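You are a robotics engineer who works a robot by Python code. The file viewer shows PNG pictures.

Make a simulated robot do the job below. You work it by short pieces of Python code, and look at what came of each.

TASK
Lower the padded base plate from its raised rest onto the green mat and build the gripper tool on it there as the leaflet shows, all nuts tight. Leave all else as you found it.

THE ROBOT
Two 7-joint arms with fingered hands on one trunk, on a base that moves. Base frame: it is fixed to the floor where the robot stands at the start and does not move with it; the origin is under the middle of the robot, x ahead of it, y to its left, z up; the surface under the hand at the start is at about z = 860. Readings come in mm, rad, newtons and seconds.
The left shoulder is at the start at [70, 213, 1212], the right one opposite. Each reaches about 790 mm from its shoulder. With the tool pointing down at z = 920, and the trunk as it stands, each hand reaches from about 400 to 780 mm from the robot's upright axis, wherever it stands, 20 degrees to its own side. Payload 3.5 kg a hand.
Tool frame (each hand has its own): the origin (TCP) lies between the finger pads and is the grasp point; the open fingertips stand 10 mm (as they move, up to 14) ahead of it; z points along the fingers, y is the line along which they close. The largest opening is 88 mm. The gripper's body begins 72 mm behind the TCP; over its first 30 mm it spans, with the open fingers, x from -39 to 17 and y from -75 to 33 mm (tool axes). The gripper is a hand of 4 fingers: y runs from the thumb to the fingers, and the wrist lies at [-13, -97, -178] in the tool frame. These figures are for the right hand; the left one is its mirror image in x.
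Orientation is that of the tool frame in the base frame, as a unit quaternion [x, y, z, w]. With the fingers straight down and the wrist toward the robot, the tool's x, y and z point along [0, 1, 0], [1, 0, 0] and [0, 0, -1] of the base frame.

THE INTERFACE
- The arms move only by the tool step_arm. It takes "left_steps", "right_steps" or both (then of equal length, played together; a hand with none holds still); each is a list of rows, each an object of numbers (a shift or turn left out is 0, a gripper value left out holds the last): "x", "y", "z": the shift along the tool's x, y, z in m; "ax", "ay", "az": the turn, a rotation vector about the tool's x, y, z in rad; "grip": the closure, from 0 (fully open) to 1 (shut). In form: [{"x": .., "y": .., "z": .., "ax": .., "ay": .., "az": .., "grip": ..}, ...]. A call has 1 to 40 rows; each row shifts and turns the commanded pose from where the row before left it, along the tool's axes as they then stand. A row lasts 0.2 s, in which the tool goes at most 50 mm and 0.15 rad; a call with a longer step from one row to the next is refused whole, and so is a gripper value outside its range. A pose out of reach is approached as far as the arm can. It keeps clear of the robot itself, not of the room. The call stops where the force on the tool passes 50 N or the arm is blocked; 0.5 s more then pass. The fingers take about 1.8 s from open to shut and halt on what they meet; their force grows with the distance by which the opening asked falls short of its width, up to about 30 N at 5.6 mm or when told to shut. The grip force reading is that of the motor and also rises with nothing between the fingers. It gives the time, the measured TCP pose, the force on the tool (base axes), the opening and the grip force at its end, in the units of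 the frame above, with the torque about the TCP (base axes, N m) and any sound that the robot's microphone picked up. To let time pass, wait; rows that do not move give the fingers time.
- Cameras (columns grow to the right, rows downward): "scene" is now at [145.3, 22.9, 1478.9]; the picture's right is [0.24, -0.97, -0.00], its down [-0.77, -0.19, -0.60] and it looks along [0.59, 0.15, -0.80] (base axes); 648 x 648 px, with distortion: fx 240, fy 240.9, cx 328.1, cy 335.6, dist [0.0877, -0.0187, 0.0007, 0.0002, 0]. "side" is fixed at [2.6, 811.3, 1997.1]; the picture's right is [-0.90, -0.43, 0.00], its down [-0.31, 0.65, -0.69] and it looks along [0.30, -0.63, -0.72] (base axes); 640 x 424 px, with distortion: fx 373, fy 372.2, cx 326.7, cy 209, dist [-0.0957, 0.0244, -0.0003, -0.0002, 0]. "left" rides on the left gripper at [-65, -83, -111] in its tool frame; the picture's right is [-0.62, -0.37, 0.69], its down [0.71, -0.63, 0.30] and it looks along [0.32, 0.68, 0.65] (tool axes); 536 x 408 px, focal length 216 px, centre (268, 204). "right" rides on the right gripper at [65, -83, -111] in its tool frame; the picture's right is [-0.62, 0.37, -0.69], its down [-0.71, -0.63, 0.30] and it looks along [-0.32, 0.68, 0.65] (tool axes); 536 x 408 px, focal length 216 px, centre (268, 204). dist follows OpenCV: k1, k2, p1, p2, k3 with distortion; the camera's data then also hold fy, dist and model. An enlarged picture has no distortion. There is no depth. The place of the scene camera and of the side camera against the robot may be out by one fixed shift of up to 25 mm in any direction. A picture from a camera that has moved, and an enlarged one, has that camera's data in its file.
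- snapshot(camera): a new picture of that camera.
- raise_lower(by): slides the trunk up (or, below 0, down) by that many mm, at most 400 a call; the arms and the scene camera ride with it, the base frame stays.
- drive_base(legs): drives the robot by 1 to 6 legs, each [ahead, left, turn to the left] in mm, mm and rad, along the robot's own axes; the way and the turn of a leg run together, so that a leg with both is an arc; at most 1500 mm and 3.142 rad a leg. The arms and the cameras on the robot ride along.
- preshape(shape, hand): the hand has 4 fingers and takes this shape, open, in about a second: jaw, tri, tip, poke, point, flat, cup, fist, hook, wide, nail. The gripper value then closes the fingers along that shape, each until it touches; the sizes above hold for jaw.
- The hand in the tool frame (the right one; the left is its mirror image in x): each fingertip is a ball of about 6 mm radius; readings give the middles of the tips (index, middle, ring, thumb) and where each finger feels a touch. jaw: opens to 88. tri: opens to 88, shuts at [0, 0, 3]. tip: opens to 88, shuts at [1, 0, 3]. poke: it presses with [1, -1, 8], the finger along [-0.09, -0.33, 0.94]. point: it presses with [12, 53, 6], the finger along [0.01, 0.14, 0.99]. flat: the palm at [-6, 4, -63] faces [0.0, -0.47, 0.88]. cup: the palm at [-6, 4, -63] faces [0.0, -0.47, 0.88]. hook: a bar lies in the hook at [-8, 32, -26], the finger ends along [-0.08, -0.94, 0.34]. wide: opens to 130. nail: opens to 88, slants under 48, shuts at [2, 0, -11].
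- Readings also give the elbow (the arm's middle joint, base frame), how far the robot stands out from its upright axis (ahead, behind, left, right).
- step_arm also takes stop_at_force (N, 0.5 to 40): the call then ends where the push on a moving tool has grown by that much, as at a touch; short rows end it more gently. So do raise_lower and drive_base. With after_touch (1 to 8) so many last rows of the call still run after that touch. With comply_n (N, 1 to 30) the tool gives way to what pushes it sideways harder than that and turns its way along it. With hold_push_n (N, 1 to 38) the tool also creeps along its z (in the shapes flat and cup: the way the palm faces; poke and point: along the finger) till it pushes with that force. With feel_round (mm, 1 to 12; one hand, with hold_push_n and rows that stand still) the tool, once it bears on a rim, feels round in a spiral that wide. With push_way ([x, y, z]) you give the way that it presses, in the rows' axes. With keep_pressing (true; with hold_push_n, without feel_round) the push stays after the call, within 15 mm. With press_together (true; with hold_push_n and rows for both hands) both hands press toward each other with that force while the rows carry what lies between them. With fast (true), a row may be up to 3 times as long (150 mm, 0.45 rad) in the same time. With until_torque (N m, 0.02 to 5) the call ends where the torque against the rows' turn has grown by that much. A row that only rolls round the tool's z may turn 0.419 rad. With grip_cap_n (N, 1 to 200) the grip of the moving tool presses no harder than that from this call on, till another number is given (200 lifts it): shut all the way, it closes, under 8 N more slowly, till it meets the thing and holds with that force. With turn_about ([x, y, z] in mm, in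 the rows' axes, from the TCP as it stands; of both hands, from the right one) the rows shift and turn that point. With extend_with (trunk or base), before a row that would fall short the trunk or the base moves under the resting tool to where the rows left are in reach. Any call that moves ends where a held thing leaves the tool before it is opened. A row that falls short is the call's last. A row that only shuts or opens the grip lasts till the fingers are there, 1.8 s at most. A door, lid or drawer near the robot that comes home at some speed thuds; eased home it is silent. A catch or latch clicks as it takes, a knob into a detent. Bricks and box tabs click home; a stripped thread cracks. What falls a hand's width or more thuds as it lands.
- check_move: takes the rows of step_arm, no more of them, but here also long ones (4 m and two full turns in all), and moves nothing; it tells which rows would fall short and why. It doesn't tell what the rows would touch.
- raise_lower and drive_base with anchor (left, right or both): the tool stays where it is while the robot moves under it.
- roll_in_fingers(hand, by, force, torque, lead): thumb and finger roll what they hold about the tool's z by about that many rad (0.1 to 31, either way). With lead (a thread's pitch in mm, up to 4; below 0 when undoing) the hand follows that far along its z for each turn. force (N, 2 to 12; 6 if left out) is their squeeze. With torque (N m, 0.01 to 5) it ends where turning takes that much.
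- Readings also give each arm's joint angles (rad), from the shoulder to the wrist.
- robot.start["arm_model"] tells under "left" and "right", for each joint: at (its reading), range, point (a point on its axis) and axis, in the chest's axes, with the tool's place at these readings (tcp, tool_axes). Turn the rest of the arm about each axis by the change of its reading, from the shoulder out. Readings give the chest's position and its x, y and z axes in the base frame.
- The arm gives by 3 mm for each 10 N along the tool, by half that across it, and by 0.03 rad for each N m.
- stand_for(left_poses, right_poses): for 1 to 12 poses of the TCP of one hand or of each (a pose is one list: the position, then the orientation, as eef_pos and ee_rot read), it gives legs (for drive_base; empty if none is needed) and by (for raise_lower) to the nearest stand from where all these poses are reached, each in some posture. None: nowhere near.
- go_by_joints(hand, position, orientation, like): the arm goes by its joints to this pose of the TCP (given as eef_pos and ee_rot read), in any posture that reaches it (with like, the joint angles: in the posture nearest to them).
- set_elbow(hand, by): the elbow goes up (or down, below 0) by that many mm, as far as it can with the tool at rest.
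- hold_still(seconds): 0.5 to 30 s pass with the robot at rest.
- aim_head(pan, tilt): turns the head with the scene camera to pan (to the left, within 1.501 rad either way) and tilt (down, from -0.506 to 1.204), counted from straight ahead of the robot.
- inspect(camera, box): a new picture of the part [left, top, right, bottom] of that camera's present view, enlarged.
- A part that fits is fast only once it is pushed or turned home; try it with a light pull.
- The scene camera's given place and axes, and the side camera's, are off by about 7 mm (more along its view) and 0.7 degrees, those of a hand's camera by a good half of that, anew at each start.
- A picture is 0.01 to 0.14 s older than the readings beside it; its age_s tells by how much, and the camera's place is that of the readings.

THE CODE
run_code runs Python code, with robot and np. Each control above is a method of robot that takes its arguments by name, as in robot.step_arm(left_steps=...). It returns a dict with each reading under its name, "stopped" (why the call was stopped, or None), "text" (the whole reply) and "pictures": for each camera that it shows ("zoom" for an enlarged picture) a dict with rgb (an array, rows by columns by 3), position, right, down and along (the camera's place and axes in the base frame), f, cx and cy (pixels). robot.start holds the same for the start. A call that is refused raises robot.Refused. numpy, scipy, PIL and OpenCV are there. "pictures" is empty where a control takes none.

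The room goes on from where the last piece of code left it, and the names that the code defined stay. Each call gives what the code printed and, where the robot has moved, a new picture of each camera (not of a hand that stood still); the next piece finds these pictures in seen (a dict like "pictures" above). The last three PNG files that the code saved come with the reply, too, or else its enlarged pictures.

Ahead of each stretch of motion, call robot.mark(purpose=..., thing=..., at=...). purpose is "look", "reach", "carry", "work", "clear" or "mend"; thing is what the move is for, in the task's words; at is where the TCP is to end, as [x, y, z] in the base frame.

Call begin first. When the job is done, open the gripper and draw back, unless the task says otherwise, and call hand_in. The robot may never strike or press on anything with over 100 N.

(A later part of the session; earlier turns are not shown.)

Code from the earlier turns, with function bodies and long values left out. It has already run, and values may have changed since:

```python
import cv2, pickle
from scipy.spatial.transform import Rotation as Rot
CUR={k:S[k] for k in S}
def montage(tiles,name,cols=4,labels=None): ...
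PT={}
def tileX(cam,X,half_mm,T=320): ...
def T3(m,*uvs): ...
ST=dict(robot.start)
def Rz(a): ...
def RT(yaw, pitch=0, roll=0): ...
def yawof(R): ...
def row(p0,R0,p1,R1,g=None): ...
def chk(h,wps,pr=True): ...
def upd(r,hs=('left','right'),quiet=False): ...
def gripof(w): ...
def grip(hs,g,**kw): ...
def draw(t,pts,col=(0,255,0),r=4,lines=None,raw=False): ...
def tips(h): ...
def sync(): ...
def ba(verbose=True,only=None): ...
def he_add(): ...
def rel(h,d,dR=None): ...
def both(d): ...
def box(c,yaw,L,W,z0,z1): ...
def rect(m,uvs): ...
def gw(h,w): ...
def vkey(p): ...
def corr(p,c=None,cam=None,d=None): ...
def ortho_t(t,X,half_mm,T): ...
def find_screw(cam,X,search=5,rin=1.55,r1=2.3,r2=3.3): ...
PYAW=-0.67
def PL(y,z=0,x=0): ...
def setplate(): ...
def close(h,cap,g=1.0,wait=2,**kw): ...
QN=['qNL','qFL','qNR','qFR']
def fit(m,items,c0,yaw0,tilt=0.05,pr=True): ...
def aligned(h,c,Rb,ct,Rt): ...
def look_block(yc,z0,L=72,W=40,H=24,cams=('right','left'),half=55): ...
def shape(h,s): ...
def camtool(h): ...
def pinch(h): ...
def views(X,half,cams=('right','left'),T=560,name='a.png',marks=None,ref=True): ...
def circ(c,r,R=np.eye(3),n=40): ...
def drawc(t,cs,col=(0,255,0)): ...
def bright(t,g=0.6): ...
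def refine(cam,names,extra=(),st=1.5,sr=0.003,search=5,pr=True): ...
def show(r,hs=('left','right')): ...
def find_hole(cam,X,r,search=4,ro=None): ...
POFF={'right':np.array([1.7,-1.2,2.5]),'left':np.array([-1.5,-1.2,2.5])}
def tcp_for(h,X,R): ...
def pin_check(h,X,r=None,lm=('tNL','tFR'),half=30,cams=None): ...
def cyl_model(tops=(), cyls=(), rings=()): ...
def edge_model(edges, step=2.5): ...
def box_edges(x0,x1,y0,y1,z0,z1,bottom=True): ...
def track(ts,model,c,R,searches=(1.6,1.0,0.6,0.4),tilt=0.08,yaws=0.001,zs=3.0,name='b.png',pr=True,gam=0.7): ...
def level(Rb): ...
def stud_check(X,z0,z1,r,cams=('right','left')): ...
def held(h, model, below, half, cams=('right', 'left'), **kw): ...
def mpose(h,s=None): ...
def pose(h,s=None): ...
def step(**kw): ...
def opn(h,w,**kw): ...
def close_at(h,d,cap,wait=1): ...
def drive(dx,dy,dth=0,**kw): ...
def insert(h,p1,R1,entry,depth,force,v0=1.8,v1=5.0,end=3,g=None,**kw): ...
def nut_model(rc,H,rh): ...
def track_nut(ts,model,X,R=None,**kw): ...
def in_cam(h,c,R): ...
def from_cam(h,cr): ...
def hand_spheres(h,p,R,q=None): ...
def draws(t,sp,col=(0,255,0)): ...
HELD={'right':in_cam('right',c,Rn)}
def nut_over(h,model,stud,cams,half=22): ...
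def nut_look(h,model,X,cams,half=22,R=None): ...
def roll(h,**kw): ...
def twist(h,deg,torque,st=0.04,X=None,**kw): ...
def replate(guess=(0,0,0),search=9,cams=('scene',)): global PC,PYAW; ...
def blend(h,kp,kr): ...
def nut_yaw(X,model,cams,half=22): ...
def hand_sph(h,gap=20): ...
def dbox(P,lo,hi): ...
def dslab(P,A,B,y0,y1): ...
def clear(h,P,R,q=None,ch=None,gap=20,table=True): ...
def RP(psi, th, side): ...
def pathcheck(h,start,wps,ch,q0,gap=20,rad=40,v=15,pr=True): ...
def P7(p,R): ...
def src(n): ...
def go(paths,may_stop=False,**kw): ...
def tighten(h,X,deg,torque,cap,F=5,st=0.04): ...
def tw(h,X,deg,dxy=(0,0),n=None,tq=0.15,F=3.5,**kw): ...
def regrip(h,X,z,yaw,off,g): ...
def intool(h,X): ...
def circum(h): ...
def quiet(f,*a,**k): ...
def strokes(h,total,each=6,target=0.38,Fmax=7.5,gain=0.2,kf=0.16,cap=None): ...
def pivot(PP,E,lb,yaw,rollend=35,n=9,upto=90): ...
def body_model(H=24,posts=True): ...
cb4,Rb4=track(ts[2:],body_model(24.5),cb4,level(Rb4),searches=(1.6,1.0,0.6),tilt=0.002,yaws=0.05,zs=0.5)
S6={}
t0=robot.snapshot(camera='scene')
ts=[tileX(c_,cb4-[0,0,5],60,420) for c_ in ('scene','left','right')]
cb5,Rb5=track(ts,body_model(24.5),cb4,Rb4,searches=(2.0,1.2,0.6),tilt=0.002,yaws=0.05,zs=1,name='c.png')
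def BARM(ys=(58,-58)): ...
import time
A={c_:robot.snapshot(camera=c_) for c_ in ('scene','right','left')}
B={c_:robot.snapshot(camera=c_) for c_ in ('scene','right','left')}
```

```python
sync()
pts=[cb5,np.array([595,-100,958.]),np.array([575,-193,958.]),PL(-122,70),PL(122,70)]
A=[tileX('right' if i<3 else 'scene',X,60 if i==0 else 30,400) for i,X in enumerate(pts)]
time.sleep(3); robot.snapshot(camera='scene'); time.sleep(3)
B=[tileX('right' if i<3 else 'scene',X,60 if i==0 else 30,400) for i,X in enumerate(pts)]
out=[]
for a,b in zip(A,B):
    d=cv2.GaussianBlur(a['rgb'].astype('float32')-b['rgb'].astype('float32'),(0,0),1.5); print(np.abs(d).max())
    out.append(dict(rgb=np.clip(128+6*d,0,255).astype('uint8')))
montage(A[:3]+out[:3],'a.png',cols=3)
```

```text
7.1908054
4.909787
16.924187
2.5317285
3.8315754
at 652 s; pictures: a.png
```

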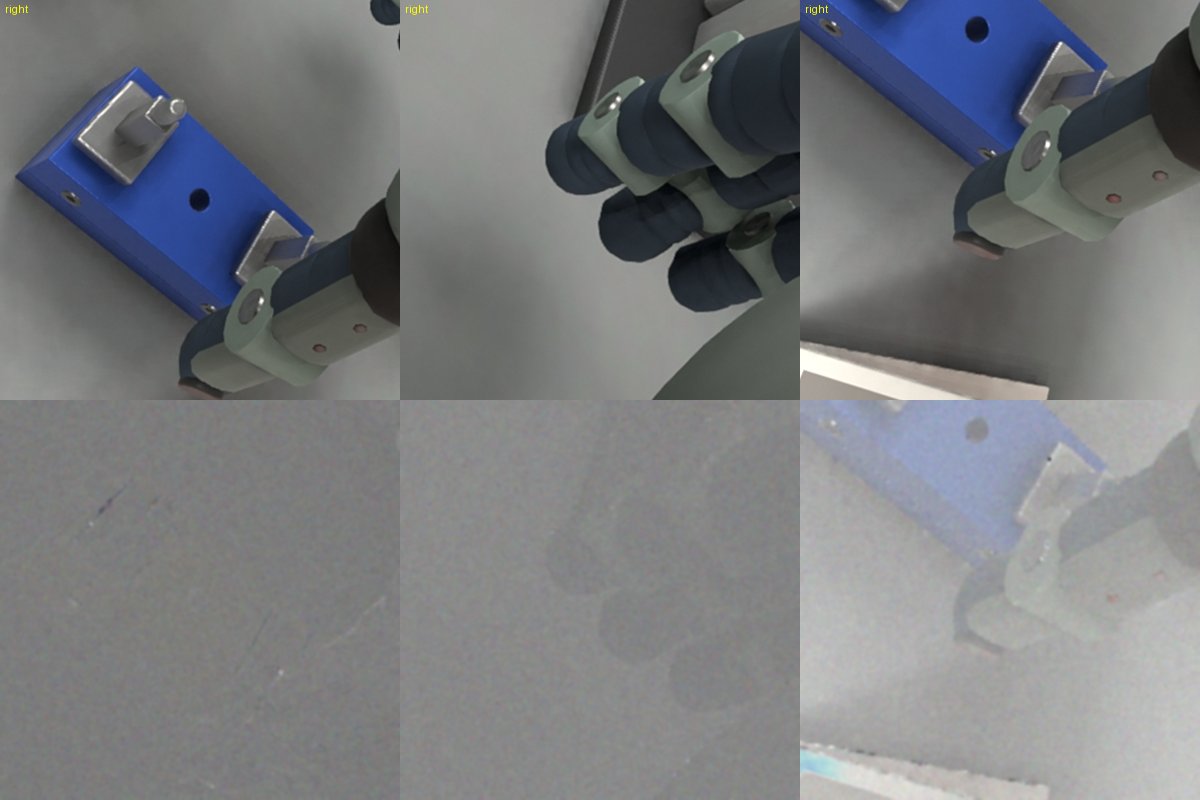

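```python
cb5,Rb5=track([tileX('right',cb5-[0,0,5],60,420),tileX('scene',cb5-[0,0,5],60,420)],body_model(24.5),cb5,Rb5,searches=(1.2,0.6),tilt=0.002,yaws=0.05,zs=1,name='c.png')
byaw=np.degrees(np.arctan2(Rb5[1,0],Rb5[0,0]))+180
p,R=pose('right'); bias=pinch('right')-(p+R@POFF['right']); print('bias',bias,byaw)
Rg=RT(byaw); Pg=cb5-Rg@np.array([-5,-1.5,0])-[0,0,10]-bias*[1,1,0]
robot.mark(purpose='reach',thing='blue gripper body',at=Pg.tolist())
go({'right':[(Pg+[0,0,35],Rg,gw('right',58),10),(Pg,Rg,gw('right',52),0)]},v=20)
CUR['right']=dict(robot.snapshot(camera='right')['pictures']['right'],cam='right')
c_,R_=track([tileX('right',cb5-[0,0,5],60,420)],body_model(24.5),cb5,Rb5,searches=(2.5,1.2,0.6),tilt=0.002,yaws=0.05,zs=1.5)
print('body top in tool',intool('right',c_),ST['right_fingertips'])
```

```text
track c [589.28, -146.27, 890.02] axis [0.0044, -0.0002] yaw -102.42 inl 341 / 387 med 0.11
bias [ 0.95  0.21 -1.16] 77.57775119579098
t=657.9 stopped=None
 right p=[ 584.7 -143.8  879.8] yaw=77.60 zax=[-0.0038, 0.0024] F=[-0.1, -0.1, 0.6] M=[0.0, 0.06, -0.04] w=52.1 gf=0.1
track c [589.0, -143.57, 889.19] axis [-0.0005, -0.0012] yaw -102.31 inl 126 / 137 med 0.06
body top in tool [-5.09 -1.77 -9.94] [[4.7, 32.3, 3.3], [-8.6, 31.6, 2.2], [-22.6, 32.6, 0.1], [0.3, -32.1, 2.7]]
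at 658 s; pictures: scene, right, side, c.png, b.png
```

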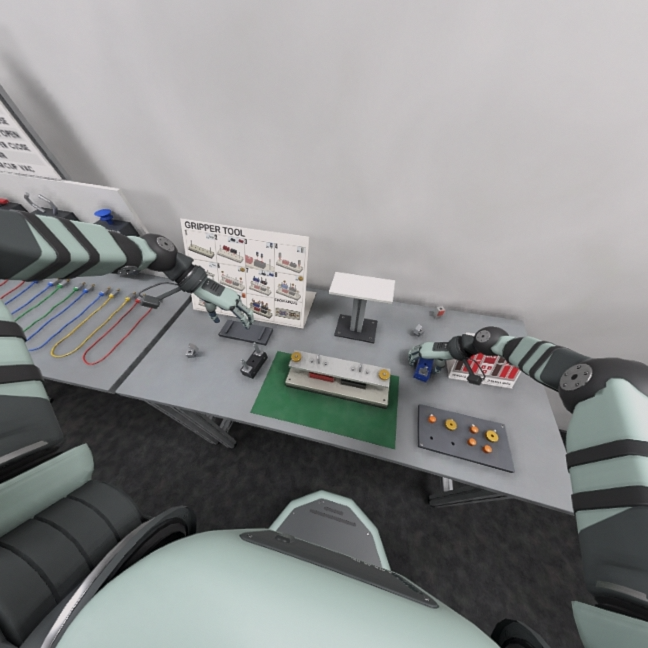

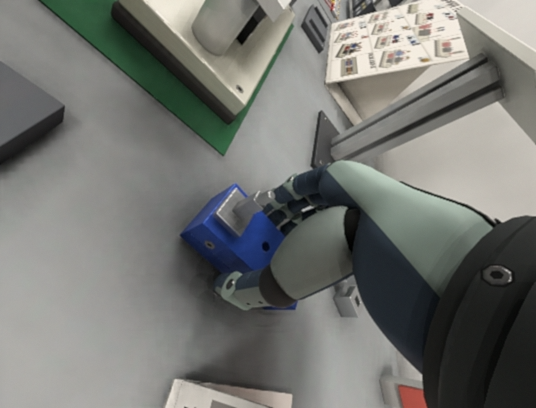

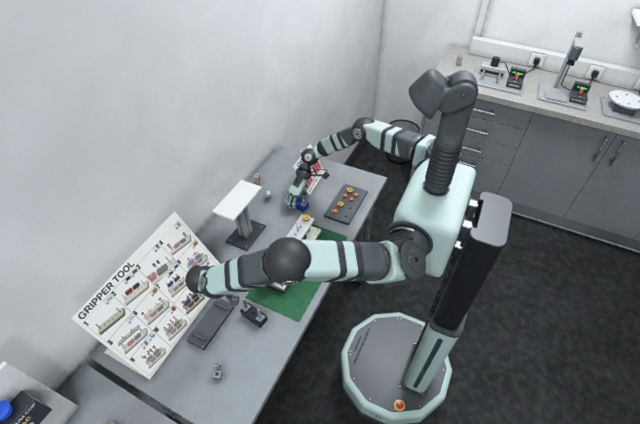

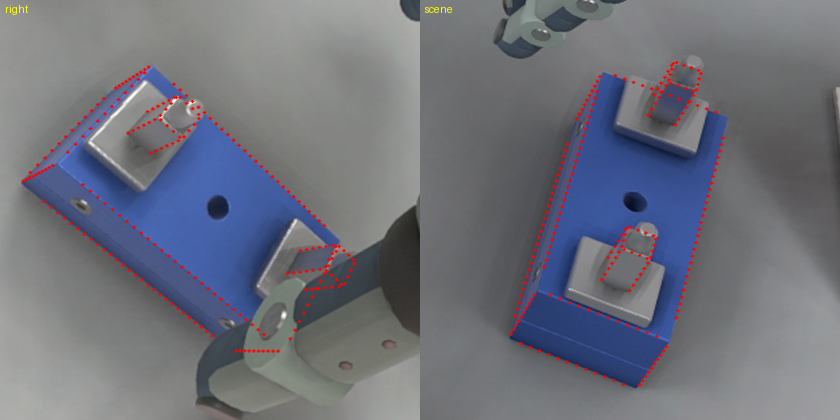

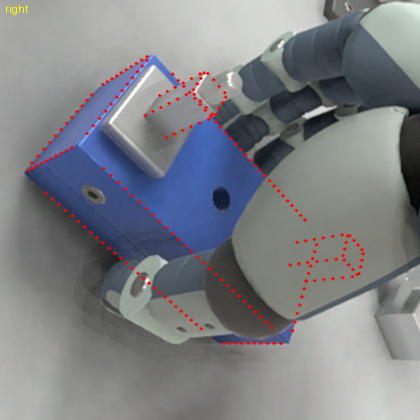

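```python
def snap(*cams):
    for c in cams:
        p=robot.snapshot(camera=c)['pictures'][c]; p['cam']=c; CUR[c]=p
LM=QN+['fNL','fNR','fFR','fFL','tNL']
BM=body_model(24.5)
BYAW=0.42
close_at('right',(0,0,0),19,wait=2)
snap('right')
c_,R_=track([tileX('right',c_-[0,0,5],60,420)],BM,c_,R_,searches=(2.5,1.2,0.6),tilt=0.03,yaws=0.05,zs=1.5)
e=intool('right',c_); print('body top in tool',e)
p,R=pose('right'); Rrel=R.T@R_@Rz(180); HELD['right']=in_cam('right',c_,R_@Rz(180))
print('yaw offset',np.degrees(np.arctan2((R_@Rz(180))[1,0],(R_@Rz(180))[0,0]))-yawof(R))
ct=np.array([S6[58][0],S6[58][1],992.3+30+3.5]); Rt=Rz(BYAW)@Rrel.T; Pt=ct-Rt@e
print(Pt,yawof(Rt),Rt[:2,2])
robot.mark(purpose='carry',thing='blue gripper body onto the bar\'s left stud',at=(Pt-[0,0,46]).tolist())
wp=[(p+[0,0,60],R,None,30),(np.array([530,-70,1040.]),RT(45),None,50),(Pt+[0,-25,20],RT(5),None,20),(Pt,Rt,None,0)]
go({'right':wp},v=30,w=0.11)
def look_body(h,model,stud,cams,half=55,ref=None,drop=12):
    snap(*[c for c in cams]); 
    for c in (ref or (h,)): refine(c,LM)
    c,Rb=from_cam(h,HELD[h]); print('from hand',c.round(2))
    ts=[tileX(c_,c-[0,0,drop],half,420) for c_ in cams]
    c,Rb=track(ts,model,c,Rb,searches=(2.0,1.0,0.6),tilt=0.03,yaws=0.03,zs=2)
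    bot=c-30*Rb[:,2]; print('bottom',bot.round(2),'off',(bot-stud)[:2].round(2))
    return c,Rb,ts
cB,RB,ts=look_body('right',BM,S6[58],('right','left','scene','side'),ref=('right','scene'))
```

```text
t=659.8 stopped=None
 right p=[ 584.8 -143.8  879.7] yaw=77.71 zax=[-0.0038, 0.0024] F=[-0.2, 0.3, 0.1] M=[-0.05, 0.01, 0.0] w=29.5 gf=19.7
  [right_mean force] [0.13, -0.07, -0.02]
  [right_touch] [[4.8, 16.5, 3.3], [-9.0, 17.4, 2.5], [-23.2, 15.8, -0.2], [1.4, -21.4, 1.3]]
track c [588.7, -143.61, 889.36] axis [-0.0024, -0.0059] yaw -105.19 inl 121 / 137 med 0.05
body top in tool [ -4.68  -2.   -10.15]
yaw offset -2.7695866277296943
[ 484.56  164.35 1015.65] 3.1897491620740945 [-0.01  0.  ]
t=665.5 stopped=None
 right p=[ 486.5  163.3 1016.2] yaw=3.24 zax=[0.0014, 0.0015] F=[0.2, -1.3, -3.0] M=[0.02, -0.02, -0.01] w=28.3 gf=18.8
  [right_touch] [[4.5, 16.4, 3.3], [-10.8, 16.9, 3.0], [-21.7, 16.0, 1.0], [0.1, -21.0, 1.4]]
refine right [-0.5, -1.1, -0.1] [-0.06, 0.01, 0.02] n 2 max 0.02
refine scene [0.1, -0.1, -0.3] [0.01, -0.0, 0.01] n 3 max 0.04
from hand [ 484.    159.73 1025.08]
track c [483.17, 158.85, 1025.68] axis [-0.0056, -0.0111] yaw 1.24 inl 356 / 464 med 0.17
bottom [483.34 159.18 995.69] off [ 0.45 -0.37]
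at 666 s; pictures: scene, right, side, b.png
```

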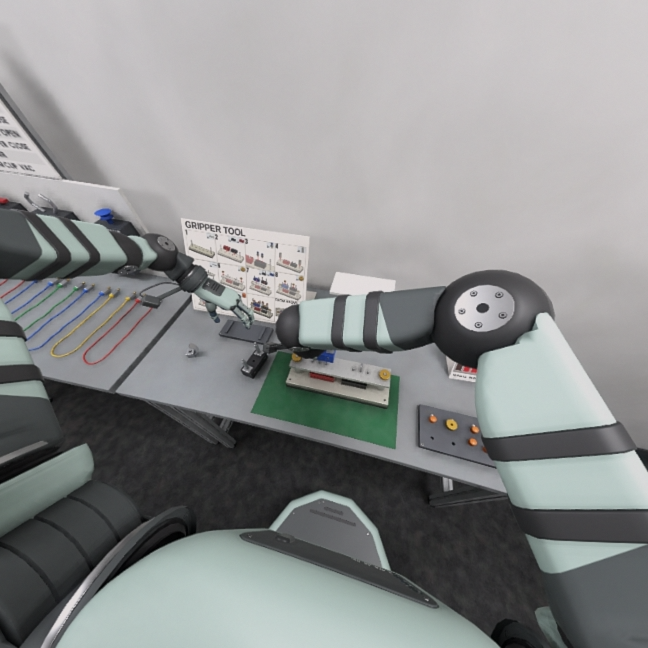

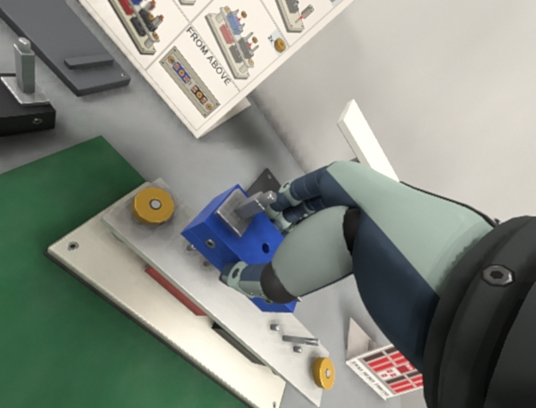

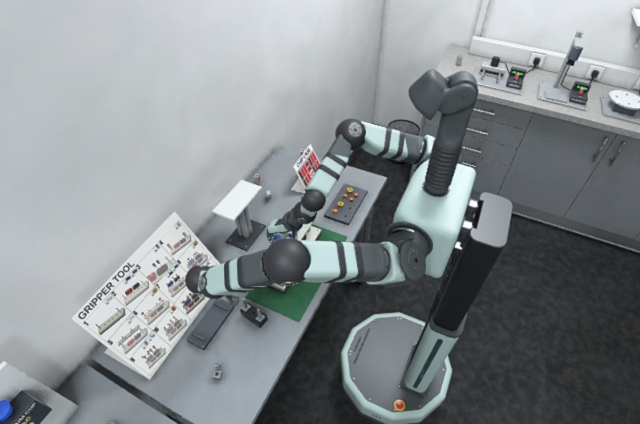

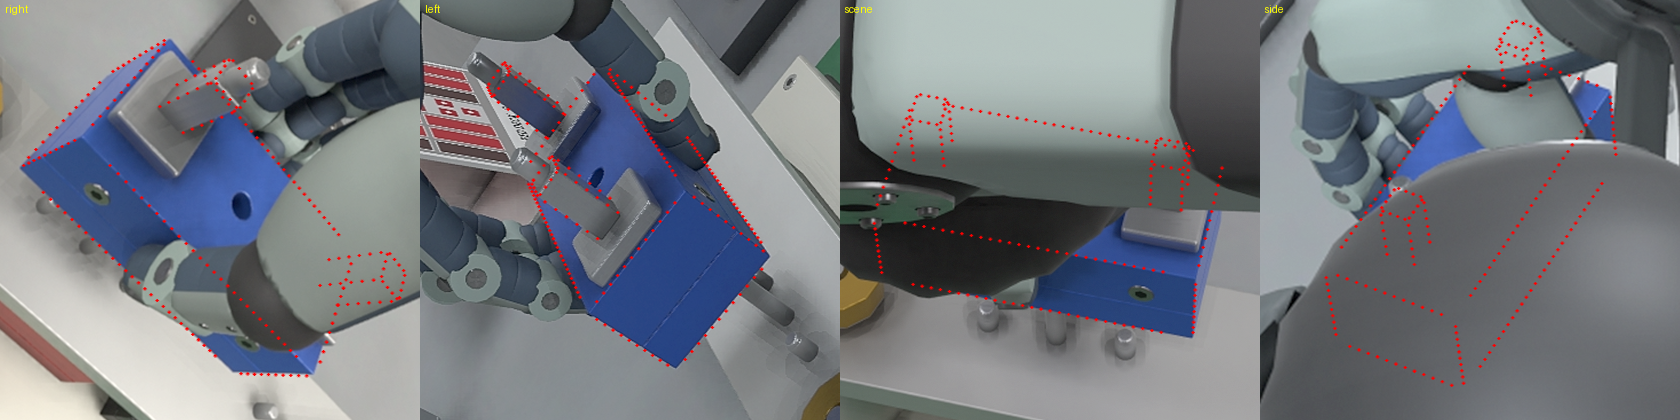

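```python
cB2,RB2=track(ts[1:3],BM,cB,RB,searches=(1.0,0.6,0.4),tilt=0.02,yaws=0.02,zs=2)
print('bottom',(cB2-30*RB2[:,2]).round(2))
X=S6[58]
tt=[tileX(c_,X+[0,0,10],30,420) for c_ in ('scene','left')]
s_,_=track(tt,BARM((0,)),X,Rz(BYAW),tilt=0.002,zs=0.01,yaws=0.005,searches=(0.8,0.5,0.4),name='a.png')
cB3,RB3=track(ts[:1],BM,cB,RB,searches=(1.5,0.8,0.4),tilt=0.02,yaws=0.02,zs=2,name='c.png')
```

```text
track c [483.15, 158.78, 1025.9] axis [-0.0028, -0.0171] yaw 1.30 inl 237 / 262 med 0.13
bottom [483.23 159.29 995.9 ]
track c [482.72, 159.39, 950.0] axis [-0.0, -0.0] yaw 0.51 inl 41 / 43 med 0.09
track c [483.87, 158.62, 1024.36] axis [-0.0082, -0.0078] yaw 1.03 inl 129 / 137 med 0.04
at 666 s; pictures: b.png, a.png, c.png
```

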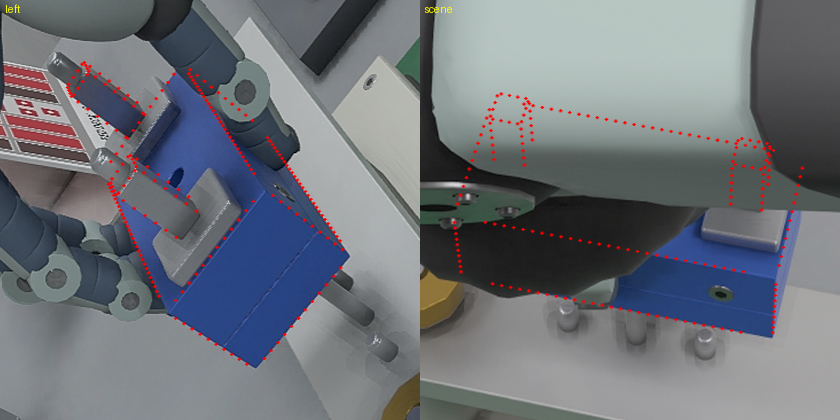

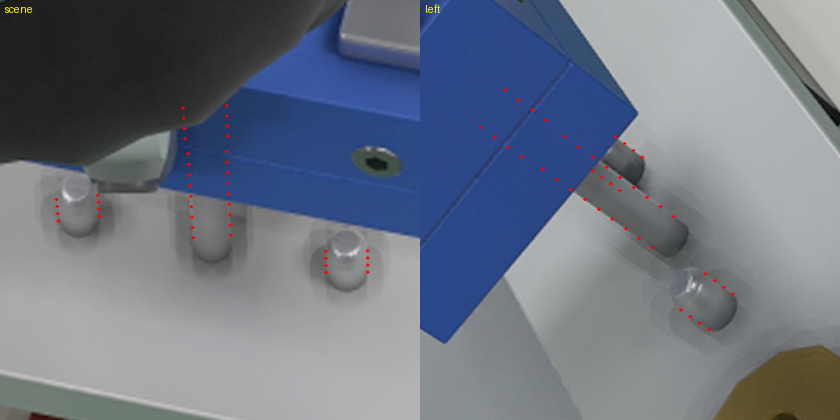

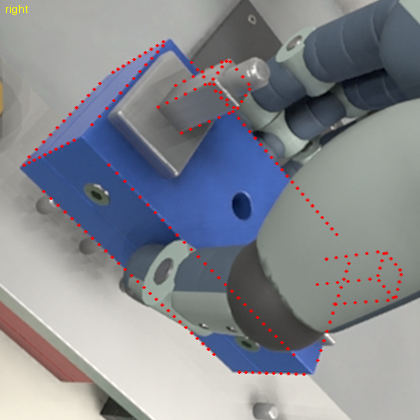

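```python
bot=np.array([483.3,159.22,995.7]); Rb_=Rot.from_rotvec([0.012,-0.005,0]).as_matrix()@Rz(1.2); print(Rb_[:2,2])
p1,R1=aligned('right',bot,Rb_,np.array([482.75,159.42,995.0]),Rz(0.45))
print(p1-pose('right')[0])
r=insert('right',p1,R1,entry=7,depth=47.5,force=6,v0=1.8,v1=5,end=9)
print(ST.get('heard') if 'heard' in r else None)
snap('left','scene','right')
cg=np.array([482.75,159.42,1025.0-(p1[2]-mpose('right')[0][2])])
ts=[tileX(c_,cg-[0,0,12],55,420) for c_ in ('left','scene')]
cB4,RB4=track(ts,BM,cg,Rz(0.45),searches=(2.5,1.2,0.6),tilt=0.02,yaws=0.02,zs=3)
```

```text
[-0.   -0.01]
[-0.38  0.42 -0.77]
t=669.9 stopped=stopped in row 19 (right hand): the force on the tool changed by as much as was asked; the commanded pose now lies on the row's line, as far along as the tool got
 right p=[484.6 164.5 970.5] yaw=2.11 zax=[-0.0055, -0.0086] F=[-0.6, 0.1, -0.6] M=[-0.01, -0.03, 0.0] w=22.9 gf=19.1
  [right_touch] [[4.1, 17.3, 3.3], [-7.8, 17.2, 5.7], [-22.4, 16.6, -1.2], [-0.3, -21.2, 2.2]]
went down 44.4 of 47.5
None
track c [483.1, 158.77, 980.5] axis [0.0084, -0.0056] yaw 0.02 inl 187 / 231 med 0.14
at 670 s; pictures: scene, right, side, b.png
```

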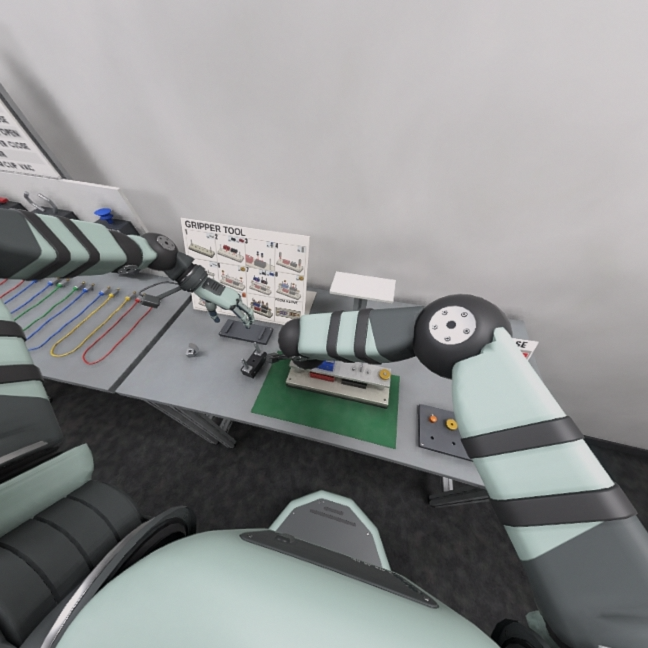

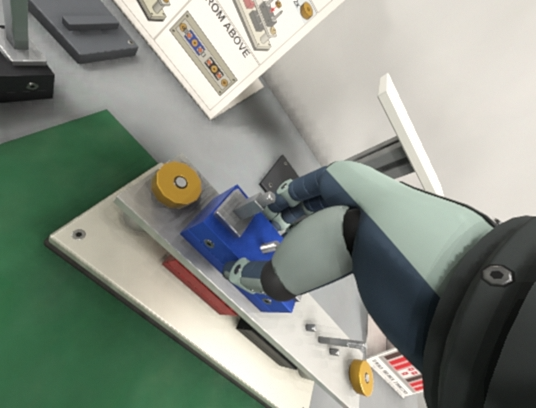

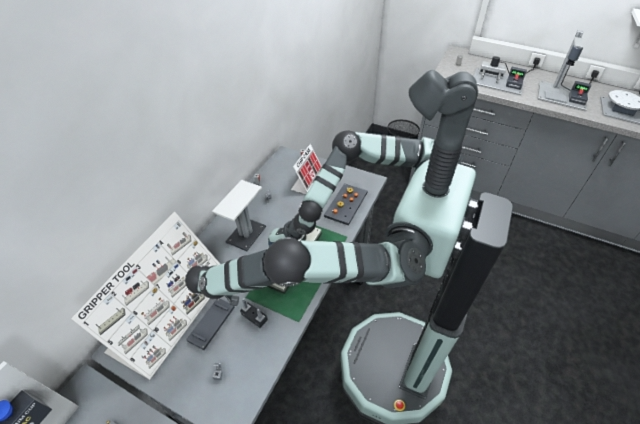

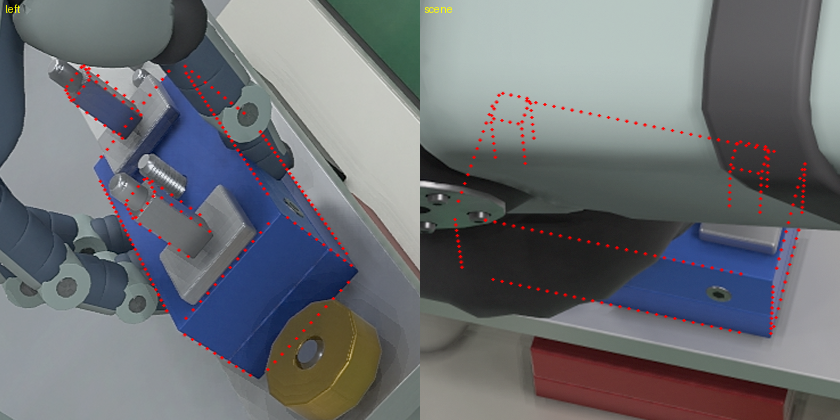

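```python
robot.mark(purpose='clear',thing='blue gripper body',at=[455,-170,1040])
opn('right',62); blend('right',0.5,0.3)
p,R=pose('right')
wp=[(p+[0,0,70],R,None,25),(np.array([465,-40,1050.]),RT(35),None,60),(np.array([455,-170,1030.]),RT(60),None,0)]
go({'right':wp},v=36,w=0.12)
shape('left','jaw')
sync()
for c_ in ('scene','left','right'): refine(c_,LM)
K0=np.array([476.6,368.7,890.6])
ts=[tileX(c_,K0+[0,0,12],62,560) for c_ in ('scene','left')]
cK,RK=track(ts,body_model(47),K0,Rz(-99.7),searches=(2.0,1.2,0.6),tilt=0.002,yaws=0.05,zs=1)
montage([bright(t,0.6) for t in ts],'a.png',cols=2)
```

```text
t=675.6 stopped=None
 right p=[ 454.8 -169.8 1030.1] yaw=59.73 zax=[0.001, 0.0039] F=[0.5, 0.9, -0.2] M=[0.0, -0.01, 0.0] w=61.9 gf=0.1
t=676.5 stopped=None
 left p=[ 488.   383.9 1058.2] yaw=-84.96 zax=[-0.0041, 0.0018] F=[-0.6, -0.1, -0.4] M=[-0.01, -0.02, -0.01] w=80.0 gf=0.0
[[-6.0, 48.9, 2.1], [8.2, 48.8, 4.0], [23.4, 42.4, 2.0], [0.2, -49.6, 0.6]]
refine scene [0.3, -0.1, 0.0] [0.02, 0.02, 0.01] n 7 max 0.21
refine left [-0.4, -0.1, 0.9] [0.11, 0.08, -0.17] n 4 max 0.1
refine right [-0.3, -2.1, 0.9] [-0.1, 0.03, 0.05] n 5 max 0.13
track c [477.35, 369.15, 889.65] axis [0.0006, 0.0002] yaw -99.88 inl 373 / 489 med 0.17
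at 677 s; pictures: scene, right, left, side, b.png, a.png
```

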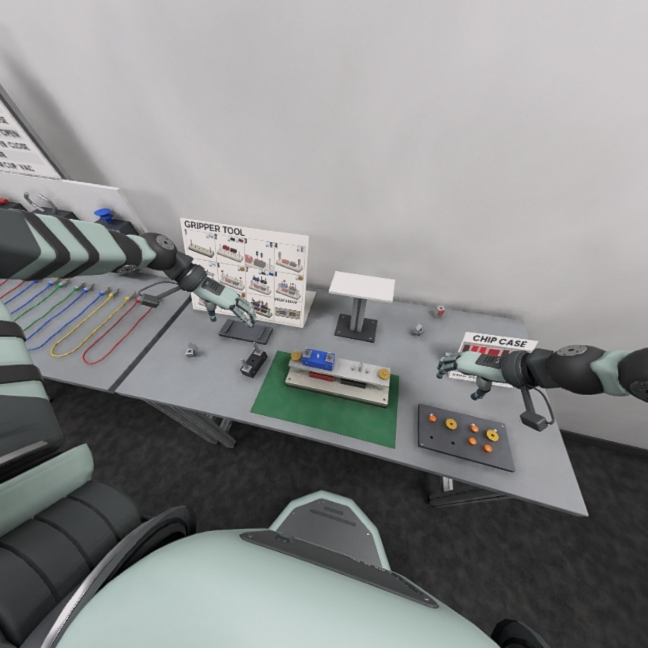

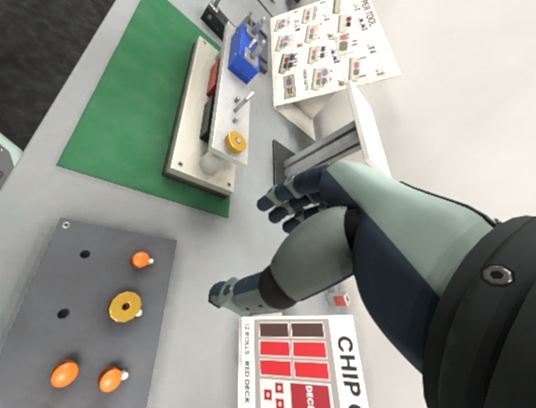

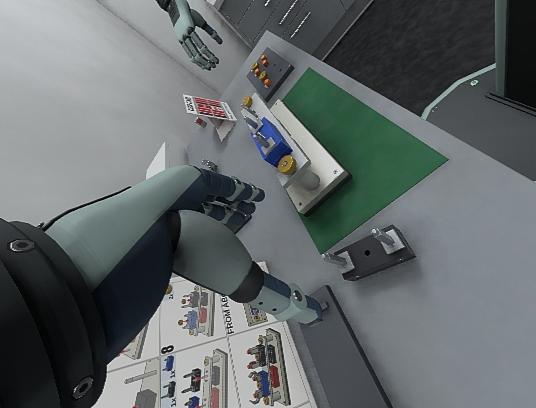

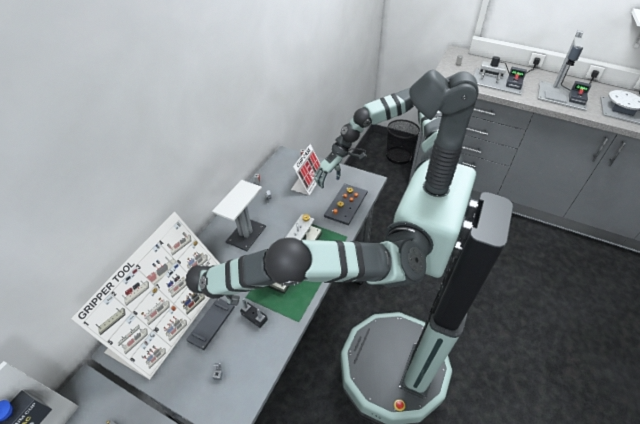

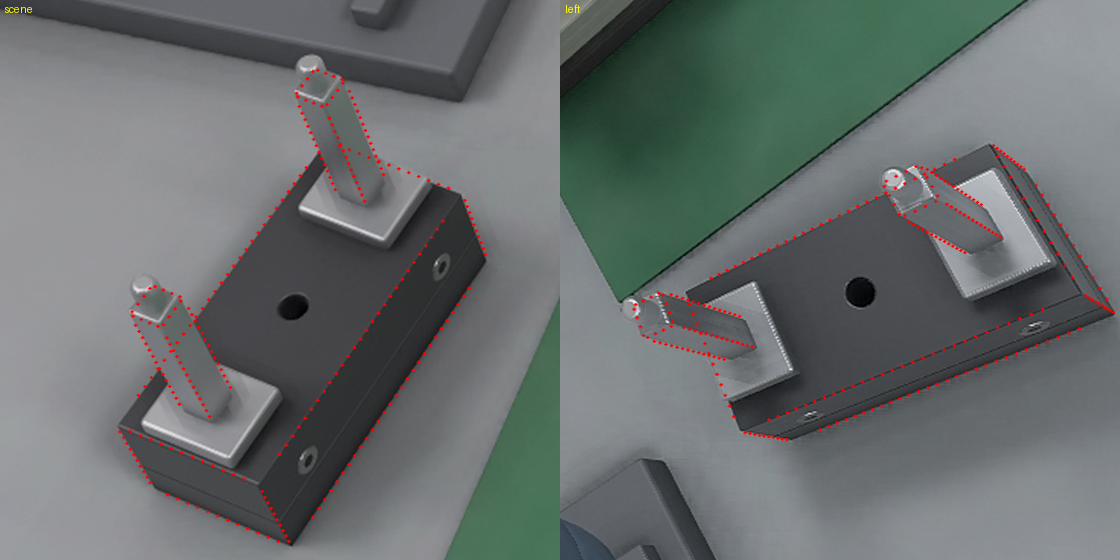

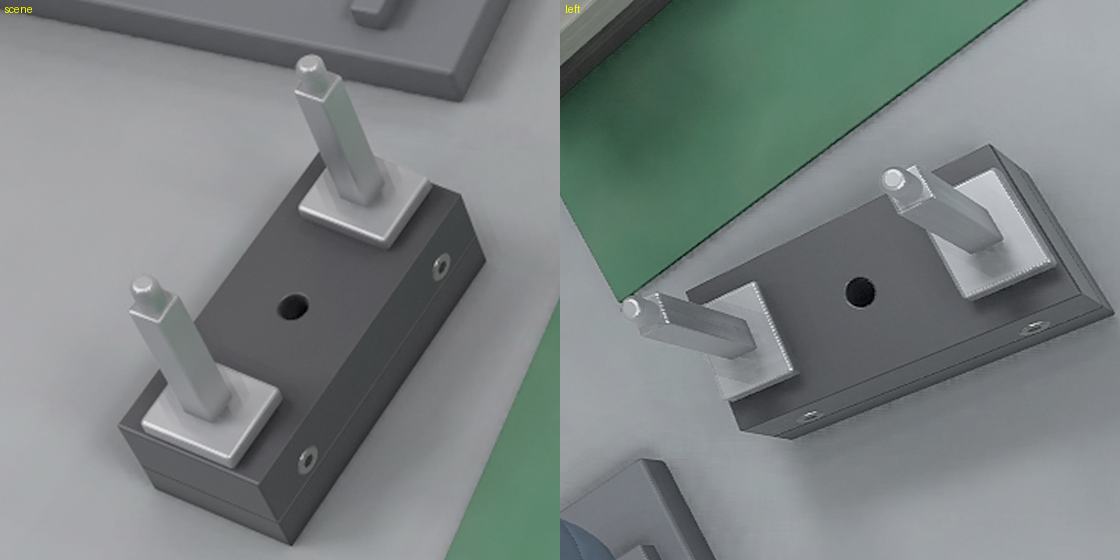

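```python
for n,a,b in [('hole',(292,307),(860,292)),('near-left top',(119,426),(1082,294)),('near-right top',(261,485),(991,144)),('far-right top',(461,195),(686,290)),('near-left bot',(155,488),(1114,313)),('tipN',(144,283),(894,180)),('tipF',(310,62),(631,308)),('sq near',(160,322),(917,166))]:
    X,e=T3('a.png',a,b); print(n,(RK.T@(X-cK)).round(1),e)
```

```text
hole [-0.1 -0.3  0.4] [0.1, 0.1]
near-left top [-18.8 -41.7  -0.8] [0.1, 0.1]
near-right top [ 18.9 -41.7  -1. ] [0.3, 0.3]
far-right top [19.  41.4  0.2] [0.0, 0.0]
near-left bot [-18.6 -41.8 -29.5] [0.1, 0.1]
tipN [  0.  -31.1  56.5] [0.1, 0.1]
tipF [ 0.1 31.  56.9] [0.2, 0.2]
sq near [  3.6 -34.5  48.1] [0.1, 0.1]
at 677 s; pictures: none, as the robot has not moved
```

```python
KM=body_model(48)
cK=cK+[0,0,0.3]
kyaw=np.degrees(np.arctan2(RK[1,0],RK[0,0]))
p,R=pose('left'); bias=pinch('left')-(p+R@POFF['left']); print('bias',bias,kyaw)
Rg=RT(kyaw); Pg=cK-Rg@np.array([5.5,-1.5,0])-[0,0,6]
print(Pg)
tgt=np.array([S6[-58][0]+2,S6[-58][1]-5,974])
print(chk('left',[(Pg+[0,0,70],Rg),(Pg,Rg),(Pg+[0,0,170],RT(-80)),(tgt+[0,100,90],RT(-20)),(tgt+[0,0,45],RT(0)),(tgt,RT(0))],pr=False)['text'])
robot.mark(purpose='reach',thing='black gripper body',at=Pg.tolist())
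go({'left':[(Pg+[0,0,80],Rg,gw('left',62),25),(Pg+[0,0,6],Rg,gw('left',53),0)]},v=28)
snap('left','scene')
refine('left',LM)
ts=[tileX(c_,cK+[0,0,15],62,560) for c_ in ('scene','left')]
c_,R_=track(ts[1:],KM,cK,RK,searches=(2.5,1.2,0.6),tilt=0.002,yaws=0.05,zs=1.5)
print('body top in tool',intool('left',c_),ST['left_fingertips'])
montage([bright(t,0.6) for t in ts]+[bright(tileX('side',cK+[0,0,25],62,560),0.6)],'a.png',cols=3)
```

```text
bias [ 0.75  1.06 -1.21] -99.88179313214808
[471.67 368.61 883.95]
every row is in reach
left fingertips at the last pose, as now bent (base frame): [[535.0, 33.0, 971.0], [535.0, 47.0, 970.0], [534.0, 61.0, 972.0], [435.0, 38.0, 972.0]]
t=679.1 stopped=None
 left p=[470.4 367.7 887.1] yaw=-99.52 zax=[-0.0038, 0.0023] F=[-0.4, 0.1, 0.5] M=[-0.02, -0.01, -0.01] w=52.9 gf=0.1
refine left [0.4, -0.4, 0.5] [0.14, 0.03, -0.09] n 3 max 0.05
track c [477.58, 368.02, 888.8] axis [0.0047, -0.0064] yaw -99.69 inl 129 / 166 med 0.11
body top in tool [ 5.59  0.33 -1.43] [[-5.2, 31.6, 2.5], [8.9, 33.0, 3.1], [23.0, 33.2, -0.4], [0.7, -33.3, 2.1]]
at 679 s; pictures: scene, left, side, b.png, a.png
```

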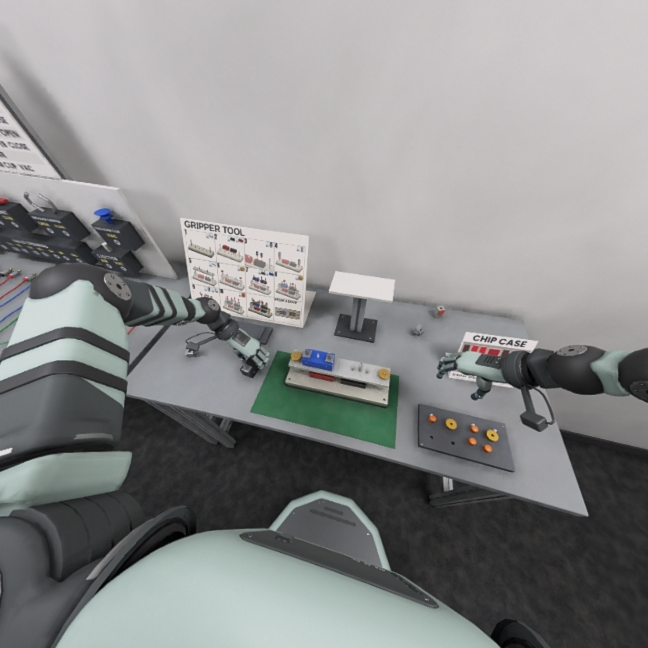

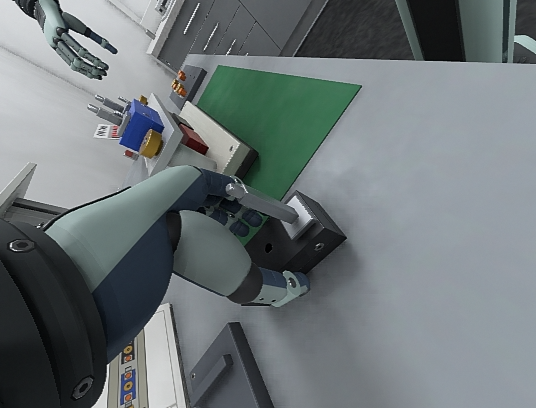

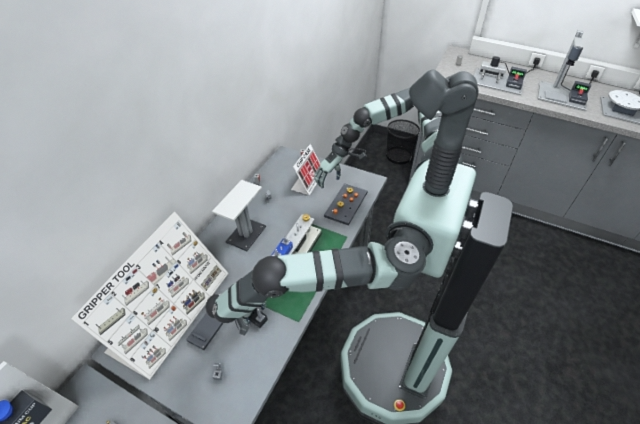

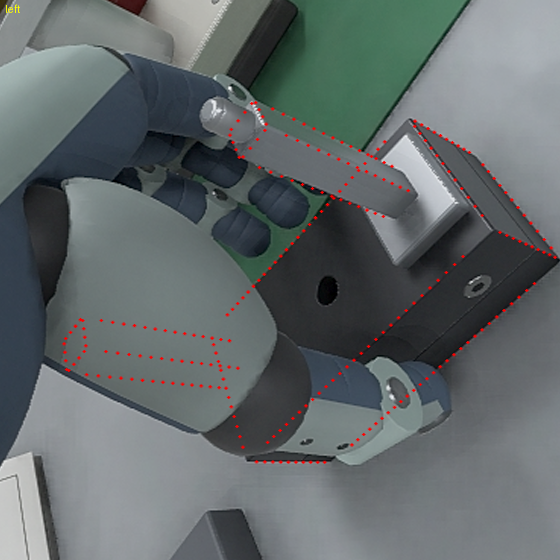

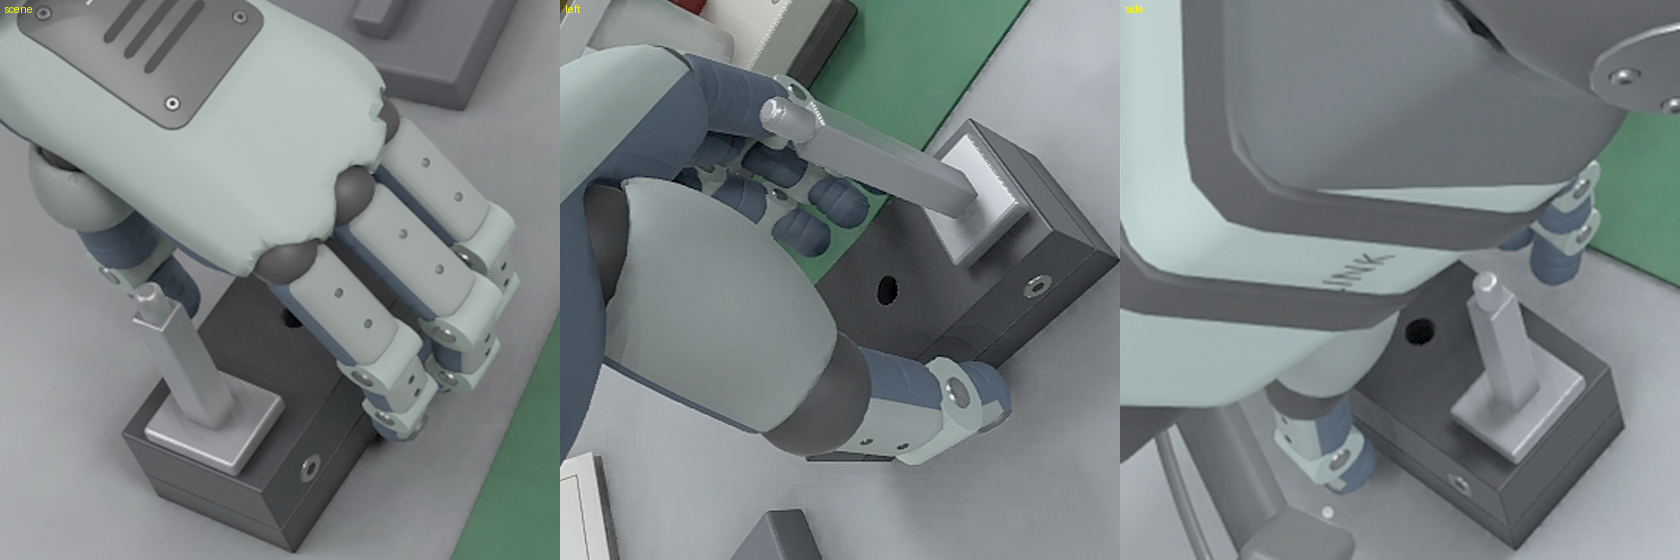

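```python
blend('left',1,0.3)
p,R=pose('left'); d=R@np.array([0,1.6,5.0])
rows=[row(p,R,p+d/3,R)]*3
r=upd(step(left_steps=rows,stop_at_force=2.5),('left',))
assert not r['stopped']
close_at('left',(0,0,0),19,wait=2)
snap('left')
c_,R_=track([tileX('left',c_+[0,0,10],62,560)],KM,c_,R_,searches=(2.5,1.2,0.6),tilt=0.03,yaws=0.05,zs=1.5)
e=intool('left',c_); print('body top in tool',e,ST['left_fingertips'])
```

```text
t=680.0 stopped=None
 left p=[469.7 366.6 884. ] yaw=-99.52 zax=[-0.0038, 0.0023] F=[0.6, -0.1, 1.0] M=[-0.03, -0.02, -0.01] w=52.9 gf=0.1
t=682.0 stopped=None
 left p=[469.4 366.7 883.9] yaw=-99.52 zax=[-0.0038, 0.0023] F=[0.3, -0.4, -0.9] M=[0.05, -0.01, -0.05] w=28.7 gf=18.8
  [left_mean force] [-0.02, -0.08, -0.11]
  [left_touch] [[-5.5, 15.7, 2.9], [8.6, 14.8, 3.4], [23.6, 13.9, 0.9], [-0.3, -23.2, 3.6]]
track c [476.95, 369.69, 889.36] axis [0.0044, -0.0183] yaw -96.09 inl 151 / 181 med 0.10
body top in tool [ 5.23 -2.25 -6.21] [[-6.3, 19.1, 2.7], [10.0, 18.9, 3.5], [23.1, 18.1, 0.4], [-1.4, -25.8, 2.9]]
at 682 s; pictures: scene, left, side, b.png
```

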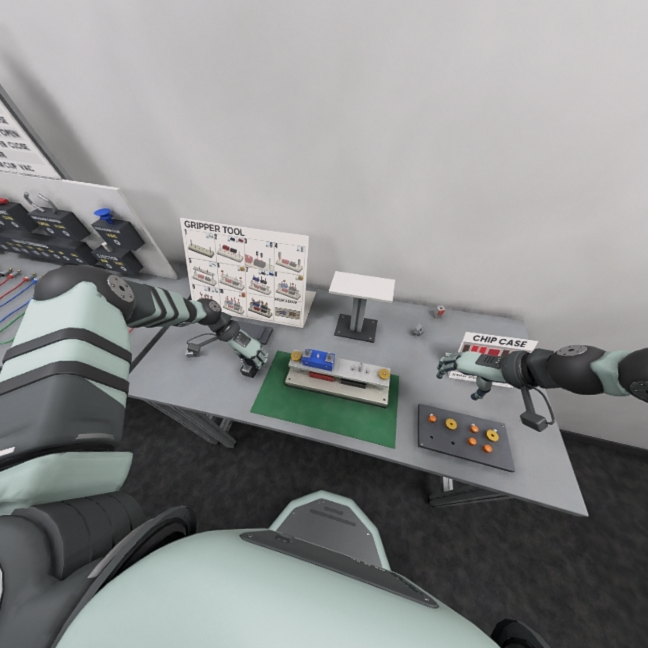

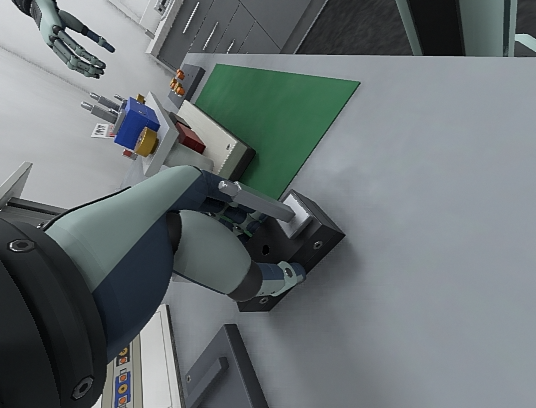

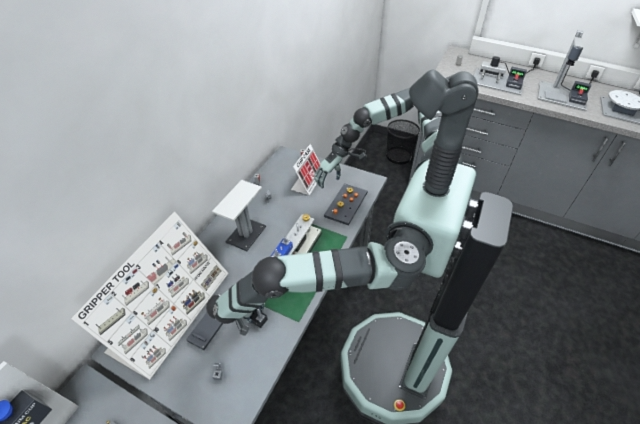

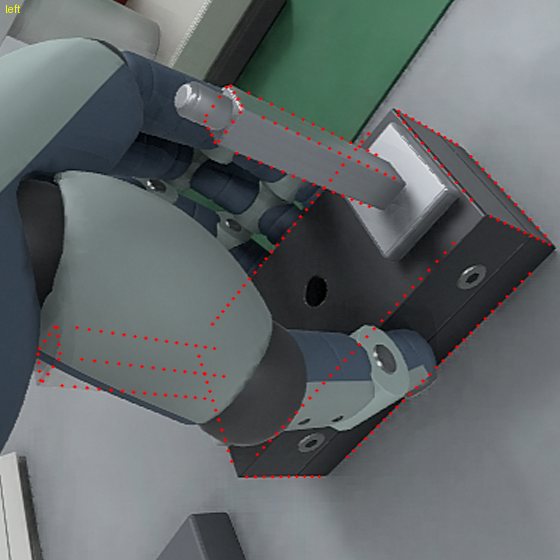

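```python
p,R=pose('left'); Rrel=R.T@R_; HELD['left']=in_cam('left',c_,R_)
ct=np.array([S6[-58][0],S6[-58][1],992.3+30+3.5]); Rt=Rz(BYAW)@Rrel.T; 
Rt=RT(yawof(Rt)); Pt=ct-Rt@e
print(Pt,yawof(Rt))
robot.mark(purpose='carry',thing='black gripper body onto the bar\'s right stud',at=(Pt-[0,0,46]).tolist())
wp=[(p+[0,0,90],R,None,40),(np.array([462,290,1065.]),RT(-60),None,60),(Pt+[-3,35,42],RT(-8),None,30),(Pt,Rt,None,0)]
go({'left':wp},v=32,w=0.11)
cK2,RK2,ts=look_body('left',KM,S6[-58],('left','right','scene'),ref=('left','scene'),half=62,drop=-5)
```

```text
[ 485.63   38.09 1019.59] -3.1349415325448375
t=687.6 stopped=None
 left p=[ 484.6   37.5 1020.5] yaw=-3.32 zax=[0.0043, 0.0013] F=[-0.5, 0.1, -2.2] M=[-0.01, 0.0, -0.02] w=28.2 gf=18.7
  [left_touch] [[-4.9, 15.8, 2.4], [9.7, 14.6, 3.0], [23.3, 14.6, -0.4], [1.1, -21.5, 2.9]]
refine left [0.0, 0.6, 0.6] [-0.03, 0.0, -0.14] n 4 max 0.15
refine scene [-0.0, -0.1, -0.1] [0.01, -0.0, 0.0] n 3 max 0.04
from hand [ 482.56   45.29 1025.73]
track c [482.22, 45.96, 1025.55] axis [-0.0262, -0.0113] yaw -1.53 inl 280 / 392 med 0.15
bottom [483.01  46.3  995.56] off [-0.65  2.86]
at 688 s; pictures: scene, left, side, b.png
```

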